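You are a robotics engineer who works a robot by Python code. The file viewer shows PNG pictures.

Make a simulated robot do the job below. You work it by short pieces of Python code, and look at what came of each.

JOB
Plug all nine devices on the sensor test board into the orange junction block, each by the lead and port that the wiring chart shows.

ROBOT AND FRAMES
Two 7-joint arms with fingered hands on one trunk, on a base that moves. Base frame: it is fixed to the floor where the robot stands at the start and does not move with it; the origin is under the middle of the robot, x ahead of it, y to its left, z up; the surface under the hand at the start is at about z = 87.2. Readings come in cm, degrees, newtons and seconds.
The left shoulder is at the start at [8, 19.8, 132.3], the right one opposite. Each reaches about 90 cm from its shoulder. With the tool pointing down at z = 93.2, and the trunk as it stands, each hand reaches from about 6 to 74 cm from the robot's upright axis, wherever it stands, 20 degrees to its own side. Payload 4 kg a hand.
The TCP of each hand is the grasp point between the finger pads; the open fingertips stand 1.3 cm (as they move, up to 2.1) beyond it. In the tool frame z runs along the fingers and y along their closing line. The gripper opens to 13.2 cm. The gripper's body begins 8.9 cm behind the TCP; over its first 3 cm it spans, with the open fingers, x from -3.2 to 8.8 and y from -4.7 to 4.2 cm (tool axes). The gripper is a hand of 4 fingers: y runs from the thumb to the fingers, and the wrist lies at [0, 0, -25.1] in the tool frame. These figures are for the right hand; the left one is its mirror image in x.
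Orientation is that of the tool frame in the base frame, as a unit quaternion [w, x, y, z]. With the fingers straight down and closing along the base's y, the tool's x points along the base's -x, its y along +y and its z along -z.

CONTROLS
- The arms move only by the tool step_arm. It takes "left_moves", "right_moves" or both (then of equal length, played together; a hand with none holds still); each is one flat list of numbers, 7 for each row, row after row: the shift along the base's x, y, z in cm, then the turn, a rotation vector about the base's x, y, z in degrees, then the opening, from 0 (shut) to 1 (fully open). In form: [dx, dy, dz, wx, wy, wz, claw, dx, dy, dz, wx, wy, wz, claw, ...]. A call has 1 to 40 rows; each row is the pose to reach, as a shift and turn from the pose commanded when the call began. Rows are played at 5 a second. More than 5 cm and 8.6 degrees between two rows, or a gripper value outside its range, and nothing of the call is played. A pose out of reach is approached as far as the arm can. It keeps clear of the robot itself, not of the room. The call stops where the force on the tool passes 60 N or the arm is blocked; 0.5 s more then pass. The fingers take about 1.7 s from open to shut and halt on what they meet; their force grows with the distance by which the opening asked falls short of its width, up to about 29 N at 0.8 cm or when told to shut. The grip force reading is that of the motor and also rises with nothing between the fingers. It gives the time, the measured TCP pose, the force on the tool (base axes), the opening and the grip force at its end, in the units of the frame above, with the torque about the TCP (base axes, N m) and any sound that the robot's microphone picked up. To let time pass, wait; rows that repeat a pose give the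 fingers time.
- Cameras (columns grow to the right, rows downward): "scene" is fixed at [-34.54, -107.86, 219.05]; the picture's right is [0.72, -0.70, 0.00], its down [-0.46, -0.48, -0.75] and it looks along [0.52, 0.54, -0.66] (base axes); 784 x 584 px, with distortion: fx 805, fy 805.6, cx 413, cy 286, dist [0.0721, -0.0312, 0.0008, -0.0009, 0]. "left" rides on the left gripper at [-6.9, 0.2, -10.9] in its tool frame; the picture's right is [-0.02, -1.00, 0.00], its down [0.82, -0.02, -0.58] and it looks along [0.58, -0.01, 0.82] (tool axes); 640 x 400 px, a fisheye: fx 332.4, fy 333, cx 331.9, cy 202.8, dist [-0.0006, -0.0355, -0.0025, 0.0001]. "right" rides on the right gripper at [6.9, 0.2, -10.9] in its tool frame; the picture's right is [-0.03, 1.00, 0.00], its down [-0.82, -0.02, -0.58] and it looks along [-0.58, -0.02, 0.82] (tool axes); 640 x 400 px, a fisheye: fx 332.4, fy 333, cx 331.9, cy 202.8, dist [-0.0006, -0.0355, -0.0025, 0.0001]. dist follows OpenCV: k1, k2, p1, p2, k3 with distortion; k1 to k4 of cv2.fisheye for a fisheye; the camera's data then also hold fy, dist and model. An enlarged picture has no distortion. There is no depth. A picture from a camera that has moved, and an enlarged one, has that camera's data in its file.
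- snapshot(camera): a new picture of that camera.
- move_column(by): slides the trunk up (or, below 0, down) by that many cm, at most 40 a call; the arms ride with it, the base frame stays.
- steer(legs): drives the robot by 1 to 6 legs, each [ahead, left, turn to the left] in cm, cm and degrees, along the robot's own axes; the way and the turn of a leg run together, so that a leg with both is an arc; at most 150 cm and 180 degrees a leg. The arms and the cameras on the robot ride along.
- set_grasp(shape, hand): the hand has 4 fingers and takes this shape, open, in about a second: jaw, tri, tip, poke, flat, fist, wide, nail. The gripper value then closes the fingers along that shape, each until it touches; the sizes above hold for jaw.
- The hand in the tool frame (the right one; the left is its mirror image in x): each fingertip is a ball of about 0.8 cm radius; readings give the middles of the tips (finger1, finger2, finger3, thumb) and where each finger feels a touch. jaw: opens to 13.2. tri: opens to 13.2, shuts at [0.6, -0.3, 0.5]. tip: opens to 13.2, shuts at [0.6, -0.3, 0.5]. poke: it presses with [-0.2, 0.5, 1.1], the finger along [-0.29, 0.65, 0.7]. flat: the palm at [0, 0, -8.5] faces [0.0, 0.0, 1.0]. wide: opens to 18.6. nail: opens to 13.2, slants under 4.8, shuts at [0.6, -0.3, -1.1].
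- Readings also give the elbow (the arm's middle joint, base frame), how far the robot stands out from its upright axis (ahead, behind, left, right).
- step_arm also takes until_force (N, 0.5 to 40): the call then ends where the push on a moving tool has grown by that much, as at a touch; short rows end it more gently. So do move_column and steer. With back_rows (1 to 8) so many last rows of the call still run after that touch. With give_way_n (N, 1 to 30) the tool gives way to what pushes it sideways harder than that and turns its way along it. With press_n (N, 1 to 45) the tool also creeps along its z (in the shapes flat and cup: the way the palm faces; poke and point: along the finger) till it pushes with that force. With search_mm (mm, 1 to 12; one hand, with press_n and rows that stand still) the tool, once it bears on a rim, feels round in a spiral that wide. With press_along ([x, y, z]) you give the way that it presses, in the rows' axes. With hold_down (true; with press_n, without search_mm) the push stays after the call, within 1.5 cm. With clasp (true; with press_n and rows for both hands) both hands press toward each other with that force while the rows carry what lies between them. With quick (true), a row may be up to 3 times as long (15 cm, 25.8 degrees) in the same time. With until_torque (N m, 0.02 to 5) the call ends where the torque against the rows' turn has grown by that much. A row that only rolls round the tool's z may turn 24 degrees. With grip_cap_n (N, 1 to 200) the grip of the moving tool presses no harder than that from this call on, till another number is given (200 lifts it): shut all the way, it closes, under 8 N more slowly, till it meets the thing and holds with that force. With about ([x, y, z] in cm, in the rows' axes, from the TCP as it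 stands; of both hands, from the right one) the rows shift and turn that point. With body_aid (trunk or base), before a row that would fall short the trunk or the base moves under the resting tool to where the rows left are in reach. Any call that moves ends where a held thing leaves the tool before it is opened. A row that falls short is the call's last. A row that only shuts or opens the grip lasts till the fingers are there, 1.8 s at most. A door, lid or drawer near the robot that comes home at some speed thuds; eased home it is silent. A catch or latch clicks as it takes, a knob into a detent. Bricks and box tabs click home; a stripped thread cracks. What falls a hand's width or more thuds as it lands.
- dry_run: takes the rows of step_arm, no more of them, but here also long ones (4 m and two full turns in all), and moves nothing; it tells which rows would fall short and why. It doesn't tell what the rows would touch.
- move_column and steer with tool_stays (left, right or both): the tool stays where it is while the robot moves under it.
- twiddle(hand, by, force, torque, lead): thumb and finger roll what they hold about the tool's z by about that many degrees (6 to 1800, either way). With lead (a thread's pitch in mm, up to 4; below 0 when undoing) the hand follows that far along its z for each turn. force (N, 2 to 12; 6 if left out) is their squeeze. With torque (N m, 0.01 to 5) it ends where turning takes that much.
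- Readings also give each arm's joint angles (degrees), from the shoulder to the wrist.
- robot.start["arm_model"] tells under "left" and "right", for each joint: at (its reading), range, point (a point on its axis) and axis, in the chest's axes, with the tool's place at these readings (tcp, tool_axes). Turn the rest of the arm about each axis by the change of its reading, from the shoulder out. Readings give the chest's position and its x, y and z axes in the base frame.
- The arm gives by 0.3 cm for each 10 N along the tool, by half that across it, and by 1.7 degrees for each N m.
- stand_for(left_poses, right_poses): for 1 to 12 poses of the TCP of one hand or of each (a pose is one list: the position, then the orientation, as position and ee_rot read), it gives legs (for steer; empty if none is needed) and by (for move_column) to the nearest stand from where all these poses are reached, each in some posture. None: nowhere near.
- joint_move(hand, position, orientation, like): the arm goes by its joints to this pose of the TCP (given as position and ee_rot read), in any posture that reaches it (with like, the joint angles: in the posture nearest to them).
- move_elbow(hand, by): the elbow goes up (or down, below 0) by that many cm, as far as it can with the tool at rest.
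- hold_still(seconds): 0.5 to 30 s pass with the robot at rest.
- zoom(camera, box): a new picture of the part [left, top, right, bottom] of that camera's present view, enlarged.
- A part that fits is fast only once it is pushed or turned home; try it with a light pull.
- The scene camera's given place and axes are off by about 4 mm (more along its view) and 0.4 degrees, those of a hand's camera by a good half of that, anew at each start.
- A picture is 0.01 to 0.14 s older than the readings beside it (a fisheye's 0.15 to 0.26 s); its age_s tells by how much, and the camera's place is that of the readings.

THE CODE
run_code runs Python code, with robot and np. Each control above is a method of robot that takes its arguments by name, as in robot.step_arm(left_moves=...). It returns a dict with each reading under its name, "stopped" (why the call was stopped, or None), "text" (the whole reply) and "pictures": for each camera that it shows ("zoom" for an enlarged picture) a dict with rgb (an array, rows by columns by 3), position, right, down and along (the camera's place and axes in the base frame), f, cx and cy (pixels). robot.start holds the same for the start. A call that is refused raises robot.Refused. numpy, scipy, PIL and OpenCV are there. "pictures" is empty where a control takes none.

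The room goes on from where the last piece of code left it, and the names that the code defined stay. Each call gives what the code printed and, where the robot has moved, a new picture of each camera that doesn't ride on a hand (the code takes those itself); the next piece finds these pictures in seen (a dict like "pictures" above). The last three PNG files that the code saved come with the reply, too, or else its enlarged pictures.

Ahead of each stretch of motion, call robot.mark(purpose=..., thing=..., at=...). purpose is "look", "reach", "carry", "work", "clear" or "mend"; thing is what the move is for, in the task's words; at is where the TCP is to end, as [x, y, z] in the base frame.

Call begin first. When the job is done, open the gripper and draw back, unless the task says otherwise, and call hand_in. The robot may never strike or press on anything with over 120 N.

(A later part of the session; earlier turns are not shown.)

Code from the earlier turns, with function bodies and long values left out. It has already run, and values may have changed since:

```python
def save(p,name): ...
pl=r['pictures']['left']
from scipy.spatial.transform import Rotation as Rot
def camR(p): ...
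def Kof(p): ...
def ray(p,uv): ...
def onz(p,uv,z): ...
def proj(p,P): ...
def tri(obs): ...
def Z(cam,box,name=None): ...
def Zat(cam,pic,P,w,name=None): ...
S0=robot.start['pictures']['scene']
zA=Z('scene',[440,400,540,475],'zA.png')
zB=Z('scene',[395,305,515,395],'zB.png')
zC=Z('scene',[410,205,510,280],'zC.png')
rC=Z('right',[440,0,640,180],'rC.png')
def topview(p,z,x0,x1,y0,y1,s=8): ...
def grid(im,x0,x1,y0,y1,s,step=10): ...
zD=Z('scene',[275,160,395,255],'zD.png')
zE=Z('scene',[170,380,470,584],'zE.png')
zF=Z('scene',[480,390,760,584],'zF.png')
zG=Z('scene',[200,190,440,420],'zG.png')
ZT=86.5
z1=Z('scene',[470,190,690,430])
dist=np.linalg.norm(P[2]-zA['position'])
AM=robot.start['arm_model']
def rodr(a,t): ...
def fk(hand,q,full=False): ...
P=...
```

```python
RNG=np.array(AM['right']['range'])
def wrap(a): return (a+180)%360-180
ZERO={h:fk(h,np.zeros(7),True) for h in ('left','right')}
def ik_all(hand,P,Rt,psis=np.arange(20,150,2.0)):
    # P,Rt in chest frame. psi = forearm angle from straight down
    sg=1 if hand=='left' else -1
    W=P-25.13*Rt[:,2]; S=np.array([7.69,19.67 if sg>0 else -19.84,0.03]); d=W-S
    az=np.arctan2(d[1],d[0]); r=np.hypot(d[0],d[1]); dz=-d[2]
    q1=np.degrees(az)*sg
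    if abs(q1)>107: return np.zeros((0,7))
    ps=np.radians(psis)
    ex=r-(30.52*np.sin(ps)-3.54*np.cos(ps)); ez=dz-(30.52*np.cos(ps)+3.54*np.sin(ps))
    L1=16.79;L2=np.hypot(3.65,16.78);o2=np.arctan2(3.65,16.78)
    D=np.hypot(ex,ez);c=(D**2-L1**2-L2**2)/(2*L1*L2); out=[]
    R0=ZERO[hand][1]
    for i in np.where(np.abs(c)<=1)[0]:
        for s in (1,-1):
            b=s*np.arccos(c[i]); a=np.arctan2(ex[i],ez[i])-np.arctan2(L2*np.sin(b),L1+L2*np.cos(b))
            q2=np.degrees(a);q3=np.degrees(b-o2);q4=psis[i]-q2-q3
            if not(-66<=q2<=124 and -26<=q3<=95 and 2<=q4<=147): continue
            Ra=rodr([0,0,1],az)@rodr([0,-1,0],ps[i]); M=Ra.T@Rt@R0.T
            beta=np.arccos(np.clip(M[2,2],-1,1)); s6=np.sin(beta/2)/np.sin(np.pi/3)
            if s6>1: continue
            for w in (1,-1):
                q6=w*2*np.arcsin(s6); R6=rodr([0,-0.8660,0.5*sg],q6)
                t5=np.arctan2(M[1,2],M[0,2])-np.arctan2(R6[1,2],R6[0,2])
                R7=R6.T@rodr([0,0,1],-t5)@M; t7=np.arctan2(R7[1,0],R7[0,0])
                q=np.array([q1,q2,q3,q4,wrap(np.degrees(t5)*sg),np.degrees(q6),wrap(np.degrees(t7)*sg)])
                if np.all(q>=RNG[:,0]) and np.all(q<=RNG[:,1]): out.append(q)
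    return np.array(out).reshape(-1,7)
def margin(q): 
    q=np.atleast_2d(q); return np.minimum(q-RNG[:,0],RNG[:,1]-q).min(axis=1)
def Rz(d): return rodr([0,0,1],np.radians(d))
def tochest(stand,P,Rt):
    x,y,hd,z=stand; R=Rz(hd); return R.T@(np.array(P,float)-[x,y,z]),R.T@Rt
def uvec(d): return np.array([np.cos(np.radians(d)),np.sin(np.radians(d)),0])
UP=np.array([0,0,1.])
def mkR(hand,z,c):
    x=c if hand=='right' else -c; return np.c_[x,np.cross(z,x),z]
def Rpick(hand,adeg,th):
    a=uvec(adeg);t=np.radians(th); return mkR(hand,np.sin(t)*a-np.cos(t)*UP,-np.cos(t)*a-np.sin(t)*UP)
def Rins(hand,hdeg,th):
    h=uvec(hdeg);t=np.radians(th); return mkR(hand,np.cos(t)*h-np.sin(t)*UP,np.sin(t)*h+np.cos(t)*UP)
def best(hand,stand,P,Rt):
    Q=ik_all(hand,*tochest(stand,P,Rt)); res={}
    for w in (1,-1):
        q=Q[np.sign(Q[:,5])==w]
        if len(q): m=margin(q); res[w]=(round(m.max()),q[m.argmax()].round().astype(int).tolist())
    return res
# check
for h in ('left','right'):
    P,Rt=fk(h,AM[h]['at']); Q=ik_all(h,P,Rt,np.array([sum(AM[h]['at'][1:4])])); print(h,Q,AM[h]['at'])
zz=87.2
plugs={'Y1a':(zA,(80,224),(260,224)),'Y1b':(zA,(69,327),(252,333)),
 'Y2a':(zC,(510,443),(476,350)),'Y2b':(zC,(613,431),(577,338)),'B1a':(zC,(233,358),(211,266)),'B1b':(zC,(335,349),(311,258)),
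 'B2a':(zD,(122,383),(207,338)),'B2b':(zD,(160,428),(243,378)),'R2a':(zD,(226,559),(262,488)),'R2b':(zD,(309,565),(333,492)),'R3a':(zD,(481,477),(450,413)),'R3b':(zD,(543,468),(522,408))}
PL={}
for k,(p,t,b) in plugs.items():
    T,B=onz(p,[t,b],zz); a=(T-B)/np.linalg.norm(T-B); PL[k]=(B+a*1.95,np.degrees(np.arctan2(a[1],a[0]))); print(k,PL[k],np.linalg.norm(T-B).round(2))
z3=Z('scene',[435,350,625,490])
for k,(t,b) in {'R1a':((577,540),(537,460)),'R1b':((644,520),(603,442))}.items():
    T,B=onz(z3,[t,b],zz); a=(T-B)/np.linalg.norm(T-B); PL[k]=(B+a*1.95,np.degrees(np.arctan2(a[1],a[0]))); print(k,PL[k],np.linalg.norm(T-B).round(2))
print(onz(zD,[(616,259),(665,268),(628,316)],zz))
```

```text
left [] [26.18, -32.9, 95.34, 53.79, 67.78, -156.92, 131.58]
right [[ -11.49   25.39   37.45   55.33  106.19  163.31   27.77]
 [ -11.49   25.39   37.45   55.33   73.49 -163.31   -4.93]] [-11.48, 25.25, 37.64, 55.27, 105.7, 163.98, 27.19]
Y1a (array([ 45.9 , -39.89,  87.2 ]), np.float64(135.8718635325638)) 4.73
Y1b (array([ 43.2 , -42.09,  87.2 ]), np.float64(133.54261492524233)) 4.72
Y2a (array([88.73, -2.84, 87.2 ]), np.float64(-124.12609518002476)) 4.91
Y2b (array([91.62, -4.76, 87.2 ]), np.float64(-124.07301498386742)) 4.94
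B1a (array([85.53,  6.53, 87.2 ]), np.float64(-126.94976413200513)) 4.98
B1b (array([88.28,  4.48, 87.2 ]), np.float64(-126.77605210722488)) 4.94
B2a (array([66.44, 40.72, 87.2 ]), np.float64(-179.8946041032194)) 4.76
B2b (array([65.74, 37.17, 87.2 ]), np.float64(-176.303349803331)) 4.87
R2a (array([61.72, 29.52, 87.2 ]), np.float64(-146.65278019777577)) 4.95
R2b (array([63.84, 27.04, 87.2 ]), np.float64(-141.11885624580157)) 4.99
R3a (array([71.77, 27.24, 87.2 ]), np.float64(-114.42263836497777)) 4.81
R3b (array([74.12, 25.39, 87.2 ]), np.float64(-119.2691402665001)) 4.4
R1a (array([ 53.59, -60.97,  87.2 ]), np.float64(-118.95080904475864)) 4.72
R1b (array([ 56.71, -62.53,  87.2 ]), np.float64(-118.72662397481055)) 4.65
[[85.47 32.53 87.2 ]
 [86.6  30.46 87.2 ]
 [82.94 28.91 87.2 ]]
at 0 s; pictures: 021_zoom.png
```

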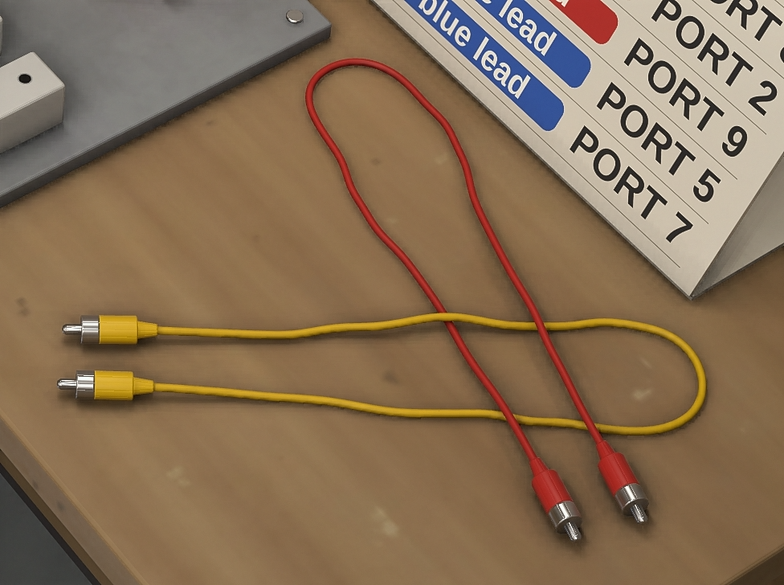

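```python
def mapr(hand,zc,Rt,zt,xs=range(85,14,-5),ys=range(70,-71,-5)):
    for x in xs:
        row=''
        for y in ys:
            b=best(hand,(0,0,0,zc),[x,y,zt],Rt)
            f=lambda w: '.' if w not in b else str(min(9,b[w][0]//3))
            row+=f(1)+f(-1)+' '
        print('%3d'%x,row)
print('    '+' '.join('%2d'%abs(y) for y in range(70,-71,-5)))
for zc in (142,):
  for a in (180,-115,-50,145):
    print('pick right a',a,zc); mapr('right',zc,Rpick('right',a,35),87.9)
  for h in (0,40,-40):
    print('ins right h',h,zc); mapr('right',zc,Rins('right',h,35),93)
```

```text
. .. .. .. .. .. .. .. .. .. .. .. .. .. .. .. .. .. .. .. .. .. .. .. .. .. .. 
 60 .. .. .. .. .. .. .. .. .. .. .. .. .. .. .. .. .. .. .. .. .. .. .. .. .. .. .. .. .. 
 55 .. .. .. .. .. .. .. .. .. .. .. .. .. .. .. .. .. .. 27 08 .9 09 18 06 .. .. .. .. .. 
 50 .. .. .. .. .. .. .. .. .. .. .. .. .. .. .. .. 29 09 19 39 49 49 59 59 59 49 .. .. .. 
 45 .. .. .. .. .. .. .. .. .. .. .. .. .. .. 47 28 18 39 59 69 79 79 89 89 89 89 79 58 .. 
 40 .. .. .. .. .. .. .. .. .. .. .. .. .. 48 37 27 28 39 49 69 79 89 99 99 99 99 99 99 79 
 35 .. .. .. .. .. .. .. .. .. .. .. .. 67 47 36 27 28 38 39 59 79 99 99 99 99 99 99 99 99 
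 30 .. .. .. .. .. .. .. .. .. .. .. .. 56 45 36 36 37 17 38 59 79 99 99 99 99 99 99 99 99 
 25 .. .. .. .. .. .. .. .. .. .. .. 77 66 55 56 46 35 16 26 47 78 89 99 99 99 99 99 99 99 
 20 .. .. .. .. .. .. .. .. .. .. .. 66 55 55 66 45 35 24 14 35 78 89 99 99 99 99 99 99 99 
 15 .. .. .. .. .. .. .. .. .. .. 87 65 55 66 55 55 44 23 02 23 48 68 88 99 99 99 99 99 99 
pick right a -50 142
 85 .. .. .. .. .. .. .. .. .. .. .. .. .. .. .. .. .. .. .. .. .. .. .. .. .. .. .. .. .. 
 80 .. .. .. .. .. .. .. .. .. .. .. .. .. .. .. .. .. .. .. .. .. .. .. .. .. .. .. .. .. 
 75 .. .. .. .. .. .. .. .. .. .. .. .. .. .. .. .. .. .. .. .. .. .. .. .. .. .. .. .. .. 
 70 .. .. .. .. .. .. .. .. .. .. .. .. .. .. .. .. .. .. 89 99 99 99 88 77 .. .. .. .. .. 
 65 .. .. .. .. .. .. .. .. .. .. .. .. .. .. .. 48 89 99 99 99 99 99 99 89 79 58 .. .. .. 
 60 .. .. .. .. .. .. .. .. .. .. .. .. .. .. 59 89 99 99 99 99 99 99 99 89 69 59 39 27 .. 
 55 .. .. .. .. .. .. .. .. .. .. .. .. .. 59 79 99 99 99 99 99 99 99 99 89 69 49 39 19 .8 
 50 .. .. .. .. .. .. .. .. .. .. .. .. 39 69 89 99 99 99 99 99 99 99 99 79 59 49 29 19 .9 
 45 .. .. .. .. .. .. .. .. .. .. .. 18 59 79 99 99 99 99 99 99 99 99 89 69 59 39 29 09 .9 
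 40 .. .. .. .. .. .. .. .. .. .. .. 29 59 89 99 99 99 99 99 99 99 99 79 59 39 29 19 .9 .9 
 35 .. .. .. .. .. .. .. .. .. .. 08 49 69 89 99 99 99 99 99 99 99 99 69 39 29 09 .9 .9 .9 
 30 .. .. .. .. .. .. .. .. .. .. 09 49 79 79 89 89 99 99 99 88 77 88 49 19 .9 .9 .9 .9 .9 
 25 .. .. .. .. .. .. .. .. .. .. 08 49 59 59 69 79 79 79 68 66 66 44 07 .9 .9 .9 .9 .9 .9 
 20 .. .. .. .. .. .. .. .. .. .. 06 37 47 47 47 57 56 57 37 25 11 .4 .7 .8 .8 .8 .7 07 .7 
 15 .. .. .. .. .. .. .. .. .. .. 15 35 34 34 24 24 24 13 12 .. .. .. .1 .3 .3 04 .4 04 04 
pick right a 145 142
 85 .. .. .. .. .. .. .. .. .. .. .. .. .. .. .. .. .. .. .. .. .. .. .. .. .. .. .. .. .. 
 80 .. .. .. .. .. .. .. .. .. .. .. .. .. .. .. .. .. .. .. .. .. .. .. .. .. .. .. .. .. 
 75 .. .. .. .. .. .. .. .. .. .. .. .. .. .. .. .. .. .. .. .. .. .. .. .. .. .. .. .. .. 
 70 .. .. .. .. .. .. .. .. .. .. .. .. .. .. .. .. .. .. .. .. .. .. .. .. .. .. .. .. .. 
 65 .. .. .. .. .. .. .. .. .. .. .. .. .. .. .. .. .. .. .. .. .. .. .. .. .. .. .. .. .. 
 60 .. .. .. .. .. .. .. .. .. .. .. .. .. .. .. .. .. .. .. .. .. .. .. .. .. .. .. .. .. 
 55 .. .. .. .. .. .. .. .. .. .. .. .. .. .. .. .. .. .. .. .. .. .. .. .. .. .. .. .. .. 
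 50 .. .. .. .. .. .. .. .. .. .. .. .. .. .. .. 12 32 43 54 .. .. .. .. .. .. .. .. .. .. 
 45 .. .. .. .. .. .. .. .. .. .. .. .. .. 00 31 52 61 72 73 73 75 77 .. .. .. .. .. .. .. 
 40 .. .. .. .. .. .. .. .. .. .. .0 .2 .4 24 45 54 63 72 72 63 54 66 66 .. .. .. .. .. .. 
 35 .. .. .. .. .. .. .. .. .. .2 .4 .5 06 26 55 54 63 72 73 64 55 55 66 66 66 .. .. .. .. 
 30 .. .. .. .. .. .. .. .. .3 .5 .6 .8 08 27 56 54 63 72 63 64 66 66 55 55 57 55 .. .. .. 
 25 .. .. .. .. .. .. .. 02 .6 .7 .9 .9 .9 18 46 55 63 61 52 54 55 66 56 46 46 48 .. .. .. 
 20 .. .. .. .. .. .. .. .6 .8 .9 .9 .9 .9 09 37 55 53 51 43 55 55 45 56 36 37 37 39 .. .. 
 15 .. .. .. .. .. .. 24 .9 .9 .9 .9 .9 .9 .9 08 46 53 30 22 33 44 35 36 37 27 27 29 .. .. 
ins right h 0 142
 85 .. .. .. .. .. .. .. .. .. .. .. .. .. .. .. .. .. .. .. .. .. .. .. .. .. .. .. .. .. 
 80 .. .. .. .. .. .. .. .. .. .. .. .. .. .. .. 77 59 29 .9 19 39 67 .. .. .. .. .. .. .. 
 75 .. .. .. .. .. .. .. .. .. .. .. .. .. 95 99 89 59 19 .9 .9 39 49 69 49 .. .. .. .. .. 
 70 .. .. .. .. .. .. .. .. .. .. .. 61 93 96 99 89 69 29 .9 09 39 59 69 49 29 05 .. .. .. 
 65 .. .. .. .. .. .. .. .. .. .. 72 9. 93 95 98 99 79 39 .9 19 49 59 59 49 29 .9 26 .. .. 
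 60 .. .. .. .. .. .. .. .. .. .. 91 9. 92 94 97 99 79 39 .9 19 49 69 49 39 29 09 19 .. .. 
 55 .. .. .. .. .. .. .. .. .. 93 92 91 90 93 95 98 89 49 .9 29 49 59 39 29 09 19 29 39 .. 
 50 .. .. .. .. .. .. .. .. 65 94 93 92 91 91 93 96 99 49 .9 19 49 49 29 09 19 29 39 49 .. 
 45 .. .. .. .. .. .. .. .. 96 95 94 94 93 91 90 93 97 69 .9 19 49 39 09 19 39 49 49 59 69 
 40 .. .. .. .. .. .. .. .. 97 96 96 95 94 93 92 9. 93 77 .7 38 29 .9 29 39 49 59 69 59 69 
 35 .. .. .. .. .. .. .. .. 88 88 97 97 96 95 94 92 7. 52 .4 25 06 29 49 59 59 59 59 58 58 
 30 .. .. .. .. .. .. .. .. 66 66 66 66 66 77 77 87 66 44 .0 33 45 37 37 47 46 46 46 46 46 
 25 .. .. .. .. .. .. .. .. 44 44 44 44 33 33 22 11 .. .. .. .. .. .1 12 23 23 34 24 34 34 
 20 .. .. .. .. .. .. .. .. 22 22 11 11 00 .. .. .. .. .. .. .. .. .. .. .. 00 11 11 12 12 
 15 .. .. .. .. .. .. .. .. 00 00 .. .. .. .. .. .. .. .. .. .. .. .. .. .. .. .. .. .0 00 
ins right h 40 142
 85 .. .. .. .. .. .. .. .. .. .. .. .. .. .. .. .. .. .. .. .. .. .. .. .. .. .. .. .. .. 
 80 .. .. .. .. .. .. .. .. .. .. .. .. .. .. .. .. .. .. .. .. .. .. .. .. .. .. .. .. .. 
 75 .. .. .. .. .. .. .. .. .. .. .. .. 57 59 39 19 .9 19 28 .. .. .. .. .. .. .. .. .. .. 
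 70 .. .. .. .. .. .. .. .. .. .. 48 49 59 69 59 39 19 09 29 39 49 55 .. .. .. .. .. .. .. 
 65 .. .. .. .. .. .. .. .. .. .9 09 39 49 59 59 39 19 09 29 39 59 69 68 .. .. .. .. .. .. 
 60 .. .. .. .. .. .. .. .. 19 .9 .9 19 39 69 59 39 29 19 29 49 59 59 59 59 .. .. .. .. .. 
 55 .. .. .. .. .. .. .. 69 49 19 .9 .9 39 49 59 39 19 29 39 59 59 59 49 39 38 .. .. .. .. 
 50 .. .. .. .. .. .. 87 89 69 49 19 .9 19 49 59 49 19 29 49 59 59 49 39 29 29 .. .. .. .. 
 45 .. .. .. .. .. .. 97 99 89 79 59 19 .9 29 39 49 09 29 49 59 49 39 29 19 09 09 .. .. .. 
 40 .. .. .. .. .. 71 95 98 99 99 79 59 19 .9 29 49 .9 29 49 39 29 19 19 .9 .9 .9 .. .. .. 
 35 .. .. .. .. .. 91 93 95 97 98 99 89 59 09 .8 47 07 48 29 19 09 .9 .9 .9 .9 .9 .5 .. .. 
 30 .. .. .. .. .. 8. 81 83 94 95 95 96 98 88 07 44 33 25 .8 .9 .8 .9 .9 .9 .8 .8 .8 .. .. 
 25 .. .. .. .. .. 60 6. 60 61 61 61 71 71 71 41 23 .3 .5 .5 14 14 16 16 26 26 26 .6 .. .. 
 20 .. .. .. .. .. 42 41 41 42 31 32 21 11 00 .. .. .. .. .. .. 22 33 33 34 34 24 14 .. .. 
 15 .. .. .. .. .. 22 22 22 11 00 .. .. .. .. .. .. .. .. .. .. .. 00 11 11 22 22 22 .. .. 
ins right h -40 142
 85 .. .. .. .. .. .. .. .. .. .. .. .. .. .. .. .. .. .. .. .. .. .. .. .. .. .. .. .. .. 
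 80 .. .. .. .. .. .. .. .. .. .. .. .. .. .. .. .. .. .. .. .. .. .. .. .. .. .. .. .. .. 
 75 .. .. .. .. .. .. .. .. .. .. .. .. .. .. .. .. .. 44 92 91 9. 91 93 95 65 .. .. .. .. 
 70 .. .. .. .. .. .. .. .. .. .. .. .. .. .. .. 66 94 93 92 90 91 93 96 98 99 79 58 .. .. 
 65 .. .. .. .. .. .. .. .. .. .. .. .. .. .. 98 96 95 93 92 90 91 95 97 99 89 59 29 .9 .. 
 60 .. .. .. .. .. .. .. .. .. .. .. .. .. 99 98 97 95 94 92 91 92 95 98 99 79 39 .9 .9 19 
 55 .. .. .. .. .. .. .. .. .. .. .. .. 88 99 99 98 96 95 93 91 92 95 99 89 59 19 .9 .9 29 
 50 .. .. .. .. .. .. .. .. .. .. .. .. 99 99 99 99 98 95 94 91 91 96 99 79 29 .9 .9 19 39 
 45 .. .. .. .. .. .. .. .. .. .. .. 99 99 99 99 99 99 97 94 92 90 96 89 49 .9 .9 29 49 59 
 40 .. .. .. .. .. .. .. .. .. .. .. 99 99 99 99 99 99 98 96 92 9. 96 69 09 09 29 49 59 69 
 35 .. .. .. .. .. .. .. .. .. .. 66 99 99 99 99 99 99 99 98 84 7. 76 28 .9 19 49 59 59 49 
 30 .. .. .. .. .. .. .. .. .. .. 88 88 88 99 99 88 88 99 77 55 32 44 .7 28 49 49 49 39 39 
 25 .. .. .. .. .. .. .. .. .. .. 66 66 66 66 66 66 44 44 55 55 44 22 14 17 17 17 16 16 16 
 20 .. .. .. .. .. .. .. .. .. .. 44 44 44 44 33 33 22 .. .. .. .. .. .. 00 11 12 23 13 24 
 15 .. .. .. .. .. .. .. .. .. .. 22 22 22 11 11 00 .. .. .. .. .. .. .. .. .. .. .. 00 11
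at 0 s; pictures: none, as the robot has not moved
```

```python
import time
zH=Z('scene',[312,168,364,218],'zH.png')
```

```text
at 0 s; pictures: zH.png
```

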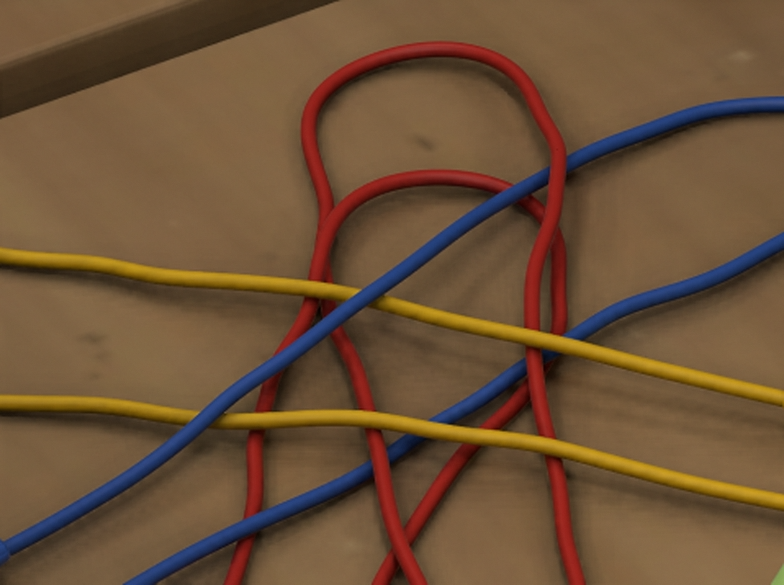

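```python
robot.mark(purpose="reach",thing="yellow lead's plug",at=[84,27,88])
r=robot.set_grasp(shape="tip",hand="left"); print(r['text'])
pl=robot.snapshot(camera="left")['pictures']['left']; save(pl,'l.png')
zl=Z('scene',[190,150,300,260],'zl.png')
```

```text
t: 0.9
left_position: [40.97, 35.85, 98.75]
left_ee_rot: [-0.001, 0.0, 1.0, 0.0]
left_ft_force: [-0.2, -0.7, -0.2]
left_wrist_torque: [0.04, -0.01, 0.0]
left_finger_gap: 13.19
left_grasp_force: 0.1
left_shape: tip
left_fingertips: [[-1.83, 7.39, 0.5], [1.84, 7.47, 0.46], [1.78, -7.37, 0.51], [-1.79, -7.37, 0.48]]
left_joint angles: [26.1, -32.8, 95.4, 53.5, 67.8, -157.0, 131.7]
left_elbow: [14.45, 23.03, 113.7]
right_position: [59.53, -9.28, 98.66]
right_ee_rot: [-0.001, 0.0, 1.0, -0.001]
right_ft_force: [0.5, 0.7, 0.9]
right_wrist_torque: [0.02, -0.02, 0.0]
right_finger_gap: 13.19
right_grasp_force: 0.0
right_shape: jaw
right_fingertips: [[1.8, 7.41, 0.49], [-1.9, 7.41, 0.48], [-1.83, -7.43, 0.5], [1.83, -7.42, 0.51]]
right_joint angles: [-11.5, 25.2, 37.8, 55.1, 105.6, 164.1, 27.1]
right_elbow: [31.45, -15.03, 112.76]
trunk travel left (down, up): [-73.3, 10.7]
robot x, y, heading: [0.28, -0.07, -0.1]
stands out: [65.5, 27.5, 44.2, 27.7]
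chest position: [0.35, 0.15, 132.36]
chest axes: [[1.0, 0.0, -0.0023], [0.0, 1.0, -0.0006], [0.0023, 0.0006, 1.0]]
at 1 s; pictures: scene, l.png, zl.png
```

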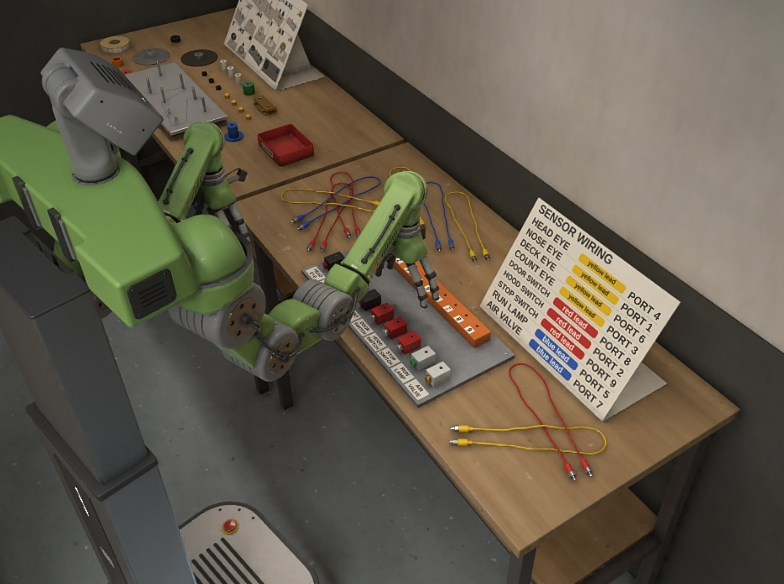

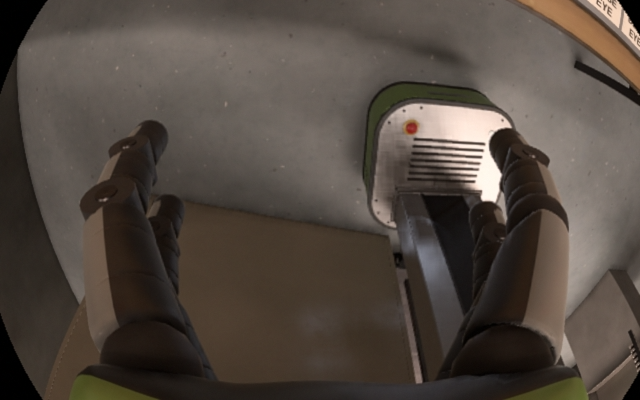

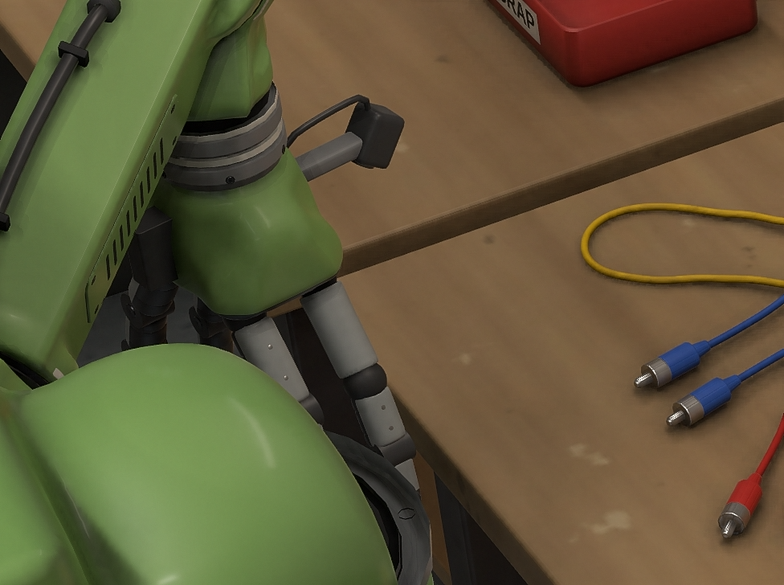

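```python
HD=-10.35; U=uvec(HD); V=uvec(HD+90); O=np.array([33.5,-65.0,0])
def uv2(u,v,z=0): return O+u*U+v*V+z*UP
def touv(P): d=np.array(P)-O; return np.array([d@U,d@V,d[2]])
DEVN=['HEAD','NOSE','DECK','COUNT','DOOR','HOOD','STOP','RUN','AIR']
DEV={n:np.array([52.1,-27.14,91.0])+(8-i)*5.6*V for i,n in enumerate(DEVN)}
PORT={i:np.array([67.66,-19.96,91.0])+(8-i)*4.1*V for i in range(1,10)}
PL['Y4a']=(np.array([86.4,30.8,87.2]),-61.);PL['Y4b']=(np.array([83.9,27.2,87.2]),-61.)
PL['Y3a']=(np.array([88,17,87.2]),-125.);PL['Y3b']=(np.array([85,19,87.2]),-125.)
def mkstand(u,v,dh,zc): p=uv2(u,v); return (p[0],p[1],HD+dh,zc)
def mg(hand,st,P,Rt,w=-1):
    b=best(hand,st,P,Rt); return b[w][0] if w in b else -1
names=['Y4a','Y4b','R3a','R3b','R2a','R2b','B2a','B2b','Y3a','B1a','B1b','Y2a','Y2b']
for (u,v,dh,zc) in [(-14,88,0,132),(-14,88,0,140),(-18,88,0,132),(-12,88,0,136),(-22,88,0,136),(-14,80,0,132),(-16,88,15,132),(-16,80,15,132),(-16,88,-15,132)]:
    st=mkstand(u,v,dh,zc); print((u,v,dh,zc),{k:mg('right',st,PL[k][0]+[0,0,.7],Rpick('right',PL[k][1],35)) for k in names})
    for h in (0,-25,25):
        print('   h',h,'ports',[mg('right',st,PORT[i]+[0,0,2],Rins('right',HD+h,35)) for i in range(1,10)],'devs',[mg('right',st,DEV[n]+[0,0,2],Rins('right',HD+h,35)) for n in DEVN])
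```

```text
(-14, 88, 0, 132) {'Y4a': 34, 'Y4b': 36, 'R3a': 6, 'R3b': 5, 'R2a': -1, 'R2b': -1, 'B2a': 10, 'B2b': 9, 'Y3a': -1, 'B1a': 15, 'B1b': 21, 'Y2a': 24, 'Y2b': -1}
   h 0 ports [13, 17, 14, 14, 13, 18, 24, 29, 34] devs [8, 4, -1, -1, -1, 3, 7, 10, 11]
   h -25 ports [13, 7, -1, 2, 16, 17, 16, 19, 24] devs [10, 5, 2, 2, -1, -1, 5, 13, 14]
   h 25 ports [17, 17, 17, 19, 24, 30, 37, 39, 39] devs [3, -1, -1, 3, 1, 4, 9, 13, 13]
(-14, 88, 0, 140) {'Y4a': -1, 'Y4b': 35, 'R3a': 20, 'R3b': 21, 'R2a': 10, 'R2b': 15, 'B2a': 5, 'B2b': 3, 'Y3a': -1, 'B1a': -1, 'B1b': -1, 'Y2a': -1, 'Y2b': -1}
   h 0 ports [6, 20, 19, 17, 21, 24, 28, 33, 40] devs [8, 4, -1, -1, -1, 3, 7, 10, 11]
   h -25 ports [18, 13, 5, -1, 12, 20, 25, 26, 29] devs [15, 15, 14, 12, 3, -1, 11, 13, 14]
   h 25 ports [20, 20, 25, 29, 32, 35, 41, 43, 40] devs [10, 1, -1, 11, 13, 14, 15, 15, 16]
(-18, 88, 0, 132) {'Y4a': 25, 'Y4b': 39, 'R3a': 8, 'R3b': 10, 'R2a': 0, 'R2b': 1, 'B2a': 10, 'B2b': 6, 'Y3a': -1, 'B1a': -1, 'B1b': -1, 'Y2a': -1, 'Y2b': -1}
   h 0 ports [22, 20, 20, 20, 19, 24, 28, 31, 39] devs [17, 13, 4, -1, 2, 11, 19, 20, 20]
   h -25 ports [8, 1, -1, 10, 22, 22, 24, 24, 30] devs [19, 19, 19, 11, 4, 1, 9, 16, 24]
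   h 25 ports [23, 22, 24, 26, 30, 35, 42, 47, 46] devs [7, 1, -1, 8, 16, 19, 19, 21, 22]
(-12, 88, 0, 136) {'Y4a': 33, 'Y4b': 39, 'R3a': 10, 'R3b': 12, 'R2a': 4, 'R2b': 7, 'B2a': 11, 'B2b': 10, 'Y3a': -1, 'B1a': 21, 'B1b': 24, 'Y2a': 28, 'Y2b': 18}
   h 0 ports [3, 17, 13, 11, 14, 19, 24, 28, 35] devs [1, -1, -1, -1, -1, -1, 1, 5, 7]
   h -25 ports [19, 13, 6, -1, 11, 15, 17, 20, 23] devs [11, 6, 0, -1, -1, -1, -1, 5, 8]
   h 25 ports [16, 16, 16, 20, 26, 31, 36, 40, 37] devs [-1, -1, -1, -1, 0, 5, 10, 12, 13]
(-22, 88, 0, 136) {'Y4a': -1, 'Y4b': 26, 'R3a': 17, 'R3b': -1, 'R2a': 11, 'R2b': 10, 'B2a': -1, 'B2b': -1, 'Y3a': -1, 'B1a': -1, 'B1b': -1, 'Y2a': -1, 'Y2b': -1}
   h 0 ports [28, 28, 28, 28, 28, 31, 35, 38, 44] devs [8, 2, 0, 4, 10, 18, 23, 30, 28]
   h -25 ports [7, 2, 2, 12, 23, 30, 32, 35, 36] devs [32, 30, 23, 12, -1, 10, 15, 20, 28]
   h 25 ports [31, 31, 33, 35, 36, 42, 47, 50, 52] devs [14, 9, 9, 13, 23, 29, 32, 30, 28]
(-14, 80, 0, 132) {'Y4a': -1, 'Y4b': 26, 'R3a': 17, 'R3b': -1, 'R2a': 1, 'R2b': 3, 'B2a': -1, 'B2b': 2, 'Y3a': -1, 'B1a': -1, 'B1b': -1, 'Y2a': -1, 'Y2b': -1}
   h 0 ports [-1, 5, 13, 16, 14, 14, 14, 18, 24] devs [11, 9, 6, -1, -1, -1, -1, 6, 9]
   h -25 ports [24, 18, 13, 7, -1, 3, 16, 17, 16] devs [14, 13, 6, 4, 3, 1, -1, 2, 11]
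   h 25 ports [20, 17, 17, 17, 17, 20, 24, 30, 37] devs [1, 2, 3, -1, 0, 3, 3, 6, 12]
(-16, 88, 15, 132) {'Y4a': 34, 'Y4b': 33, 'R3a': 5, 'R3b': 5, 'R2a': -1, 'R2b': -1, 'B2a': 11, 'B2b': 10, 'Y3a': 16, 'B1a': 13, 'B1b': 17, 'Y2a': 21, 'Y2b': 26}
   h 0 ports [10, 9, 10, 8, 14, 18, 24, 24, 21] devs [11, -1, -1, -1, -1, -1, -1, -1, -1]
   h -25 ports [15, 8, -1, 5, 10, 11, 15, 20, 24] devs [-1, -1, -1, -1, -1, -1, -1, -1, -1]
   h 25 ports [10, 13, 17, 19, 25, 28, 24, 21, 19] devs [-1, -1, -1, -1, -1, -1, -1, -1, -1]
(-16, 80, 15, 132) {'Y4a': 24, 'Y4b': 34, 'R3a': 8, 'R3b': 8, 'R2a': -1, 'R2b': 1, 'B2a': 7, 'B2b': 11, 'Y3a': -1, 'B1a': 14, 'B1b': 16, 'Y2a': 20, 'Y2b': 26}
   h 0 ports [-1, 1, 11, 9, 10, 9, 13, 19, 24] devs [18, 14, 6, -1, -1, -1, -1, -1, -1]
   h -25 ports [25, 20, 15, 7, -1, 6, 10, 12, 16] devs [5, 2, -1, -1, -1, -1, -1, -1, -1]
   h 25 ports [15, 11, 10, 14, 16, 19, 26, 28, 24] devs [11, 7, -1, -1, -1, -1, -1, -1, -1]
(-16, 88, -15, 132) {'Y4a': -1, 'Y4b': 33, 'R3a': 15, 'R3b': 15, 'R2a': 4, 'R2b': 4, 'B2a': -1, 'B2b': 3, 'Y3a': -1, 'B1a': -1, 'B1b': -1, 'Y2a': -1, 'Y2b': -1}
   h 0 ports [26, 27, 24, 24, 24, 27, 30, 34, 41] devs [7, 2, -1, 3, 5, 10, 20, 30, 39]
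   h -25 ports [5, 1, 1, 11, 21, 28, 29, 30, 31] devs [16, 19, 23, 13, -1, 4, 7, 16, 24]
   h 25 ports [29, 28, 30, 30, 33, 39, 44, 50, 51] devs [13, 6, 5, 10, 16, 24, 27, 28, 27]
at 1 s; pictures: none, as the robot has not moved
```

```python
STATE={'r':r}
def quat(R): q=Rot.from_matrix(R).as_quat(); return [float(q[3]),float(q[0]),float(q[1]),float(q[2])]
def Rof(q): return Rot.from_quat([q[1],q[2],q[3],q[0]]).as_matrix()
def chest(r=None):
    r=r or STATE['r']; A=np.array(r['chest axes'],float).T; u_,_,vt=np.linalg.svd(A); return np.array(r['chest position'],float),u_@vt
def pose(hand,r=None):
    r=r or STATE['r']; return np.array(r[hand+'_position'],float),Rof(r[hand+'_ee_rot'])
st=mkstand(-13,88,0,136)
print(st)
Ppre=PL['Y4b'][0]+[0,0,12]; Rp=Rpick('right',-61,35)
Q=ik_all('right',*tochest(st,Ppre,Rp)); Q=Q[Q[:,5]<0]; print(Q.round())
q0=np.array(r['right_joint angles']); q1=Q[margin(Q).argmax()]
for s in np.linspace(0,1,11):
    P,Rt,pts,_=fk('right',q0+(q1-q0)*s,True); print(round(s,1),P+[0,0,132.4],Rt[:,2],pts[5]+[0,0,132.4])
```

```text
(np.float64(36.521673699856976), np.float64(23.903709079270662), -10.35, 136)
[[ -56.   14.   72.    6.   10. -126.   57.]
 [ -56.   14.   69.   11.   12. -129.   57.]
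 [ -56.   13.   66.   17.   13. -132.   58.]
 [ -56.   13.   62.   22.   15. -135.   59.]
 [ -56.   14.   58.   28.   17. -138.   60.]
 [ -56.   15.   53.   34.   19. -141.   61.]
 [ -56.   16.   48.   40.   21. -144.   62.]
 [ -56.   18.   42.   46.   23. -148.   64.]
 [ -56.   20.   35.   53.   26. -151.   66.]
 [ -56.   23.   27.   60.   29. -156.   68.]
 [ -56.   28.   16.   68.   33. -161.   71.]]
0.0 [59.07 -9.37 99.  ] [ 0.  0. -1.] [ 59.02  -9.39 124.13]
0.1 [ 64.61 -17.54 102.27] [ 0.26 -0.48 -0.84] [ 58.17  -5.44 123.34]
0.2 [ 70.97 -19.46 111.77] [ 0.56 -0.71 -0.43] [ 56.97  -1.58 122.54]
0.3 [ 75.66 -12.72 122.86] [ 0.8  -0.59  0.04] [ 55.45   2.17 121.74]
0.4 [ 76.52   1.29 130.25] [ 0.91 -0.18  0.37] [ 53.61   5.78 120.95]
0.5 [ 72.75  17.93 130.28] [0.85 0.35 0.4 ] [ 51.47   9.22 120.14]
0.6 [ 65.42  31.24 122.57] [0.65 0.75 0.13] [ 49.04  12.45 119.34]
0.7 [ 57.02  36.65 110.24] [ 0.42  0.84 -0.33] [ 46.35  15.46 118.54]
0.8 [50.29 32.96 98.59] [ 0.27  0.59 -0.76] [ 43.41  18.22 117.75]
0.9 [46.79 22.89 92.78] [ 0.26  0.09 -0.96] [ 40.26  20.71 116.95]
1.0 [46.07 11.75 95.59] [ 0.36 -0.44 -0.82] [ 36.92  22.92 116.16]
at 1 s; pictures: none, as the robot has not moved
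```

```python
from scipy.ndimage import gaussian_filter1d
def rv(R): return Rot.from_matrix(R).as_rotvec(degrees=True)
def slerp(Ra,Rb,s): return Rot.from_rotvec(rv(Rb@Ra.T)*s,degrees=True).as_matrix()@Ra
def path(wps,dp=4.0,da=7.5,n=None,smooth=0.6):
    # wps: list of (P,R,claw); first is the start. returns list of poses, rounded corners, eased ends
    D=[]
    for a,b in zip(wps[:-1],wps[1:]):
        L=max(np.linalg.norm(b[0]-a[0])/dp,np.linalg.norm(rv(b[1]@a[1].T))/da,1e-3); m=max(1,int(np.ceil(L*10)))
        for s in np.arange(m)/m: D.append(np.r_[a[0]+(b[0]-a[0])*s,Rot.from_matrix(slerp(a[1],b[1],s)).as_quat(),a[2]+(b[2]-a[2])*s])
    D.append(np.r_[wps[-1][0],Rot.from_matrix(wps[-1][1]).as_quat(),wps[-1][2]]); D=np.array(D)
    for i in range(1,len(D)):
        if D[i,3:7]@D[i-1,3:7]<0: D[i,3:7]*=-1
    if smooth and len(wps)>2:
        k=min(len(D)-1,int(smooth*40)); E=np.r_[2*D[0]-D[k:0:-1],D,2*D[-1]-D[-2:-k-2:-1]]
        D2=gaussian_filter1d(E,smooth*10,axis=0,mode='nearest')[k:k+len(D)]; D2[0]=D[0];D2[-1]=D[-1]; D=D2
    L=(len(D)-1)/10
    if n is None: n=int(np.ceil(L+ (1.0 if L>1 else 0)))
    n=max(n,1)
    w=np.ones(n)
    if n>=3: w[0]=0.55;w[-1]=0.45
    s=np.cumsum(w)/w.sum()*(len(D)-1); out=[]
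    for t in s:
        i=min(int(t),len(D)-2); d=D[i]+(D[i+1]-D[i])*(t-i)
        out.append((d[:3],Rot.from_quat(d[3:7]).as_matrix(),float(np.clip(d[7],0,1))))
    return out
def rows(start,poses):
    o=[]
    for P,R,c in poses: o+=[float(x) for x in np.r_[P-start[0],rv(R@start[1].T),c]]
    return o
CL={'left':1.0,'right':1.0}
def cur(hand): P,R=pose(hand); return (P,R,CL[hand])
def show(r,hand='right'):
    print('t',r['t'],'stopped',r['stopped'],'| P',r[hand+'_position'],'F',r[hand+'_ft_force'],'T',r[hand+'_wrist_torque'],'gap',r[hand+'_finger_gap'],'gf',r[hand+'_grasp_force'])
    print('  q',r[hand+'_joint angles'],'elbow',r[hand+'_elbow'],'base',r['robot x, y, heading'],'chest',r['chest position'])
    known=('t:','left_','right_','trunk','robot x','stands','chest')
    for l in r['text'].split('\n'):
        if not l.startswith(known) or (l.startswith(hand) and ('touch' in l or 'tips' in l)): print('  ',l)
def do(r,hand='right',quiet=False):
    STATE['r']=r
    if not quiet: show(r,hand)
    return r
# left arm: swing about its shoulder to the side
c0=cur('left'); Sx=np.array([8.0,19.8,0])
wl=[c0]+[(Sx+Rz(a)@(c0[0]-Sx)*np.array([1+0.1*a/55,1+0.1*a/55,1]),Rz(a)@c0[1],1.0) for a in np.linspace(11,55,5)]
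pl_=path(wl); print(len(pl_),pl_[-1][0])
c1=cur('right')
pr_=path([c1,(np.array([54,-8,104.]),rodr([0,-1,0],np.radians(18))@c1[1],0.2)],n=len(pl_))
print(robot.dry_run(left_moves=rows(c0,pl_),right_moves=rows(c1,pr_))['text'])
```

```text
11 [14.34 59.63 98.75]
every row is in reach
left fingertips at the last pose, as now bent (base frame): [[9.2, 65.3, 98.2], [7.1, 62.4, 98.2], [19.2, 53.9, 98.2], [21.3, 56.8, 98.2]]
right fingertips at the last pose, as now bent (base frame): [[52.4, -0.7, 103.0], [55.8, -0.7, 104.2], [55.8, -15.5, 104.2], [52.4, -15.5, 103.0]]
at 1 s; pictures: scene
```

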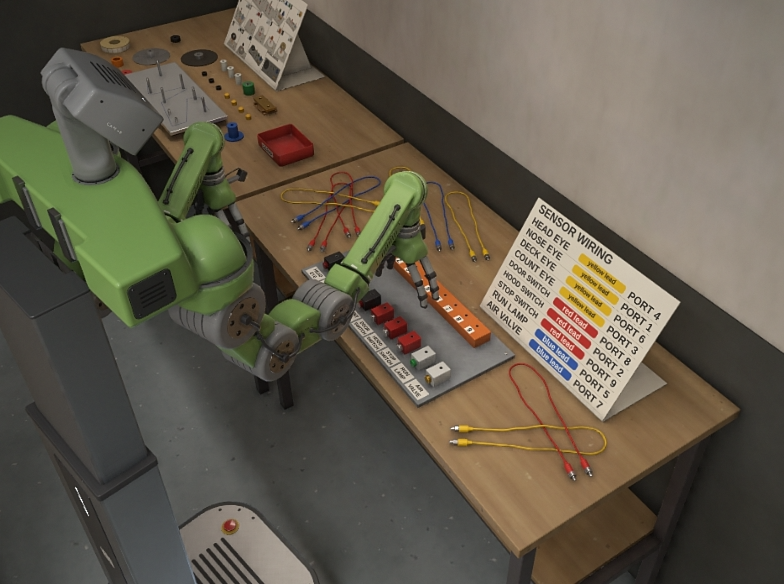

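```python
q1=np.array([-56,14,58,28,17,-138,60.])
qa=np.array([-22,-5,80,25,75,70,35.])
def jpath(hand,qa,qb,n=10,pr=True):
    cp,cR=chest(); out=[]
    for s in np.linspace(0,1,n+1):
        P,Rt,pts,_=fk(hand,qa+(qb-qa)*s,True); out.append((cp+cR@P,cR@Rt,cp+cR@pts[5]))
    a,b=out[0][0],out[-1][0]; d=(b-a)/np.linalg.norm(b-a)
    if pr:
        for P,R,W in out: print(P,R[:,2],W,round(np.linalg.norm((P-a)-d*((P-a)@d)),1))
    return out
q0=np.array(STATE['r']['right_joint angles'])
A=jpath('right',q0,qa); print(); B=jpath('right',qa,q1)
```

```text
[59.35 -9.24 98.83] [ 0. -0. -1.] [ 59.35  -9.25 123.96] 0.0
[ 59.98 -12.81  98.33] [ 0.05 -0.18 -0.98] [ 58.78  -8.39 123.04] 3.5
[ 60.8  -16.14  98.68] [ 0.11 -0.34 -0.93] [ 58.14  -7.57 122.16] 6.3
[ 61.81 -19.03  99.81] [ 0.17 -0.49 -0.86] [ 57.44  -6.77 121.31] 8.5
[ 62.99 -21.33 101.61] [ 0.25 -0.61 -0.75] [ 56.68  -6.02 120.5 ] 9.9
[ 64.33 -22.9  103.93] [ 0.34 -0.7  -0.63] [ 55.86  -5.3  119.74] 10.4
[ 65.76 -23.63 106.6 ] [ 0.43 -0.76 -0.49] [ 54.98  -4.62 119.01] 9.9
[ 67.23 -23.46 109.45] [ 0.52 -0.78 -0.35] [ 54.06  -3.98 118.32] 8.6
[ 68.65 -22.36 112.28] [ 0.62 -0.76 -0.21] [ 53.09  -3.38 117.68] 6.4
[ 69.94 -20.37 114.9 ] [ 0.71 -0.7  -0.09] [ 52.08  -2.83 117.08] 3.5
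[ 71.01 -17.56 117.14] [ 0.8  -0.61  0.02] [ 51.03  -2.32 116.52] 0.0

[ 71.01 -17.56 117.14] [ 0.8  -0.61  0.02] [ 51.03  -2.32 116.52] 0.0
[ 73.78  -7.01 121.92] [ 0.93 -0.3   0.22] [ 50.42   0.44 116.4 ] 11.5
[ 73.58   5.11 123.67] [0.95 0.08 0.29] [ 49.64   3.18 116.29] 21.3
[ 70.59  16.76 121.98] [0.87 0.43 0.23] [ 48.68   5.9  116.19] 27.7
[ 65.56  26.07 117.16] [0.72 0.7  0.04] [ 47.54   8.58 116.12] 29.9
[ 59.61  31.67 110.24] [ 0.53  0.81 -0.23] [ 46.22  11.22 116.07] 27.9
[ 53.95  33.01 102.71] [ 0.37  0.76 -0.53] [ 44.72  13.8  116.03] 22.7
[49.54 30.4  96.25] [ 0.26  0.56 -0.79] [ 43.05  16.31 116.02] 15.8
[46.91 24.94 92.34] [ 0.23  0.25 -0.94] [ 41.21  18.73 116.02] 9.1
[45.98 18.23 92.01] [ 0.27 -0.11 -0.96] [ 39.2   21.06 116.04] 3.9
[46.17 12.02 95.55] [ 0.36 -0.45 -0.82] [ 37.02  23.28 116.07] 0.0
at 1 s; pictures: none, as the robot has not moved
```

```python
robot.mark(purpose="reach",thing="yellow lead's plug",at=[84,27,99])
do(robot.set_grasp(shape="tip",hand="right"),quiet=True)
do(robot.move_column(by=4.0),quiet=True)
q0=np.array(STATE['r']['right_joint angles'])
A=jpath('right',q0,qa,pr=False)
c1=cur('right'); c0=cur('left')
wr=[c1]+[(P,R,1-0.8*min(1,(i+1)/8)) for i,(P,R,W) in enumerate(A[1:])]
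pr_=path(wr,smooth=0.2)
wl=[c0]+[(Sx+Rz(a)@(c0[0]-Sx)*np.array([1+0.1*a/55,1+0.1*a/55,1]),Rz(a)@c0[1],1.0) for a in np.linspace(11,55,5)]
pl_=path(wl,n=len(pr_)); print(len(pr_))
d=robot.dry_run(left_moves=rows(c0,pl_),right_moves=rows(c1,pr_)); print(d['text'])
if 'every row is in reach' in d['text']:
    do(robot.step_arm(left_moves=rows(c0,pl_),right_moves=rows(c1,pr_))); CL['right']=0.2
    print(STATE['r']['text'])
    prr=robot.snapshot(camera="right")['pictures']['right']; save(prr,'r.png')
```

```text
17
every row is in reach
left fingertips at the last pose, as now bent (base frame): [[9.0, 65.4, 102.2], [7.0, 62.5, 102.2], [19.1, 54.0, 102.2], [21.2, 56.9, 102.2]]
right fingertips at the last pose, as now bent (base frame): [[68.3, -21.9, 115.0], [70.3, -19.4, 113.5], [73.9, -14.2, 126.9], [71.9, -16.8, 128.4]]
t 7.6 stopped None | P [70.71, -17.82, 120.84] F [0.0, 0.0, 1.5] T [0.01, 0.0, -0.02] gap 2.65 gf 0.1
  q [-21.8, 5.2, 43.2, 65.9, 82.4, 72.2, 18.1] elbow [23.34, -13.57, 111.12] base [0.28, -0.07, -0.1] chest [0.16, 0.25, 136.27]
   right_fingertips: [[1.76, 2.09, 0.52], [-1.77, 2.15, 0.52], [-1.77, -2.22, 0.57], [1.77, -2.12, 0.52]]
   left joints allow a turn about the tool's z of: [310.0, -40.0]
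   right joints allow a turn about the tool's z of: [160.0, -210.0]
t: 7.6
left_position: [14.07, 59.59, 102.67]
left_ee_rot: [0.0, -0.463, 0.887, 0.0]
left_ft_force: [0.0, -0.3, 0.2]
left_wrist_torque: [-0.05, -0.01, 0.01]
left_finger_gap: 13.19
left_grasp_force: 0.0
left_shape: tip
left_fingertips: [[-1.83, 7.39, 0.5], [1.84, 7.47, 0.46], [1.78, -7.37, 0.51], [-1.79, -7.37, 0.48]]
left_joint angles: [81.5, -20.2, 88.4, 48.0, 68.0, -157.0, 131.5]
left_elbow: [9.67, 30.85, 117.66]
right_position: [70.71, -17.82, 120.84]
right_ee_rot: [-0.172, 0.437, -0.544, 0.695]
right_ft_force: [0.0, 0.0, 1.5]
right_wrist_torque: [0.01, 0.0, -0.02]
right_finger_gap: 2.65
right_grasp_force: 0.1
right_shape: tip
right_fingertips: [[1.76, 2.09, 0.52], [-1.77, 2.15, 0.52], [-1.77, -2.22, 0.57], [1.77, -2.12, 0.52]]
right_joint angles: [-21.8, 5.2, 43.2, 65.9, 82.4, 72.2, 18.1]
right_elbow: [23.34, -13.57, 111.12]
left joints allow a turn about the tool's z of: [310.0, -40.0]
right joints allow a turn about the tool's z of: [160.0, -210.0]
trunk travel left (down, up): [-77.3, 6.7]
robot x, y, heading: [0.28, -0.07, -0.1]
stands out: [74.0, 27.5, 68.1, 28.4]
chest position: [0.16, 0.25, 136.27]
chest axes: [[1.0, 0.0, -0.0014], [0.0, 1.0, -0.0013], [0.0014, 0.0013, 1.0]]
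at 8 s; pictures: scene, r.png
```

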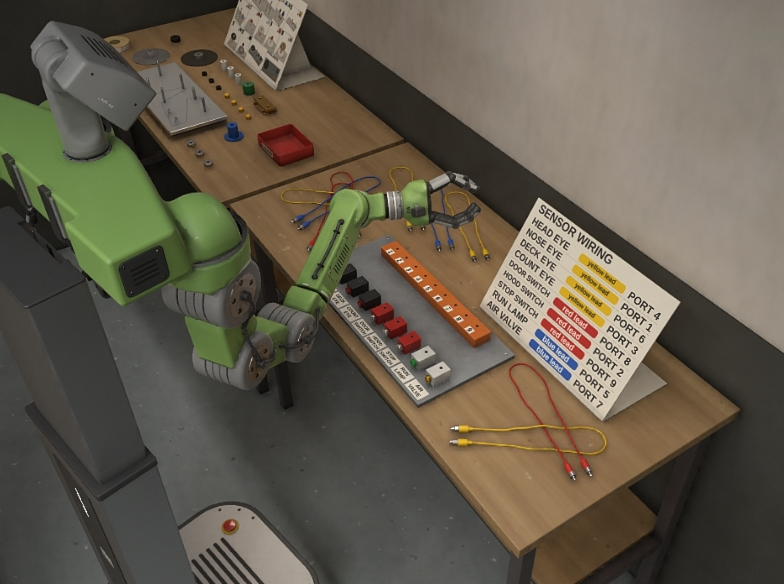

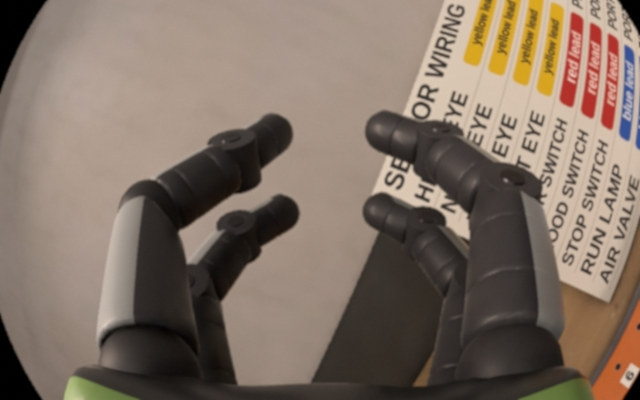

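```python
S1=seen['scene']
zh=Z('scene',[335,160,485,260],'zh.png')
zr=Z('right',[180,80,480,300],'zr.png')
zP=Z('scene',[375,235,500,350],'zP.png')
P,Rt=pose('right')
print(P,Rt)
for z in (0.5,-8.9,-13.8,-18.1,-25.1): print(z,proj(zh,P+Rt@[0,0,z]), ((P+Rt@[0,0,z])-zh['position'])@zh['along']/zh['f'])
```

```text
[ 70.71 -17.82 120.84] [[-0.56 -0.24  0.79]
 [-0.71 -0.35 -0.61]
 [ 0.42 -0.91  0.03]]
0.5 [[741.21 241.13]] 0.040006476721529016
-8.9 [[508.38 262.4 ]] 0.03984647479770146
-13.8 [[386.26 273.55]] 0.03976306953953604
-18.1 [[278.68 283.37]] 0.03968987717012556
-25.1 [[102.69 299.45]] 0.039570726801317804
at 8 s; pictures: zh.png, zr.png, zP.png
```

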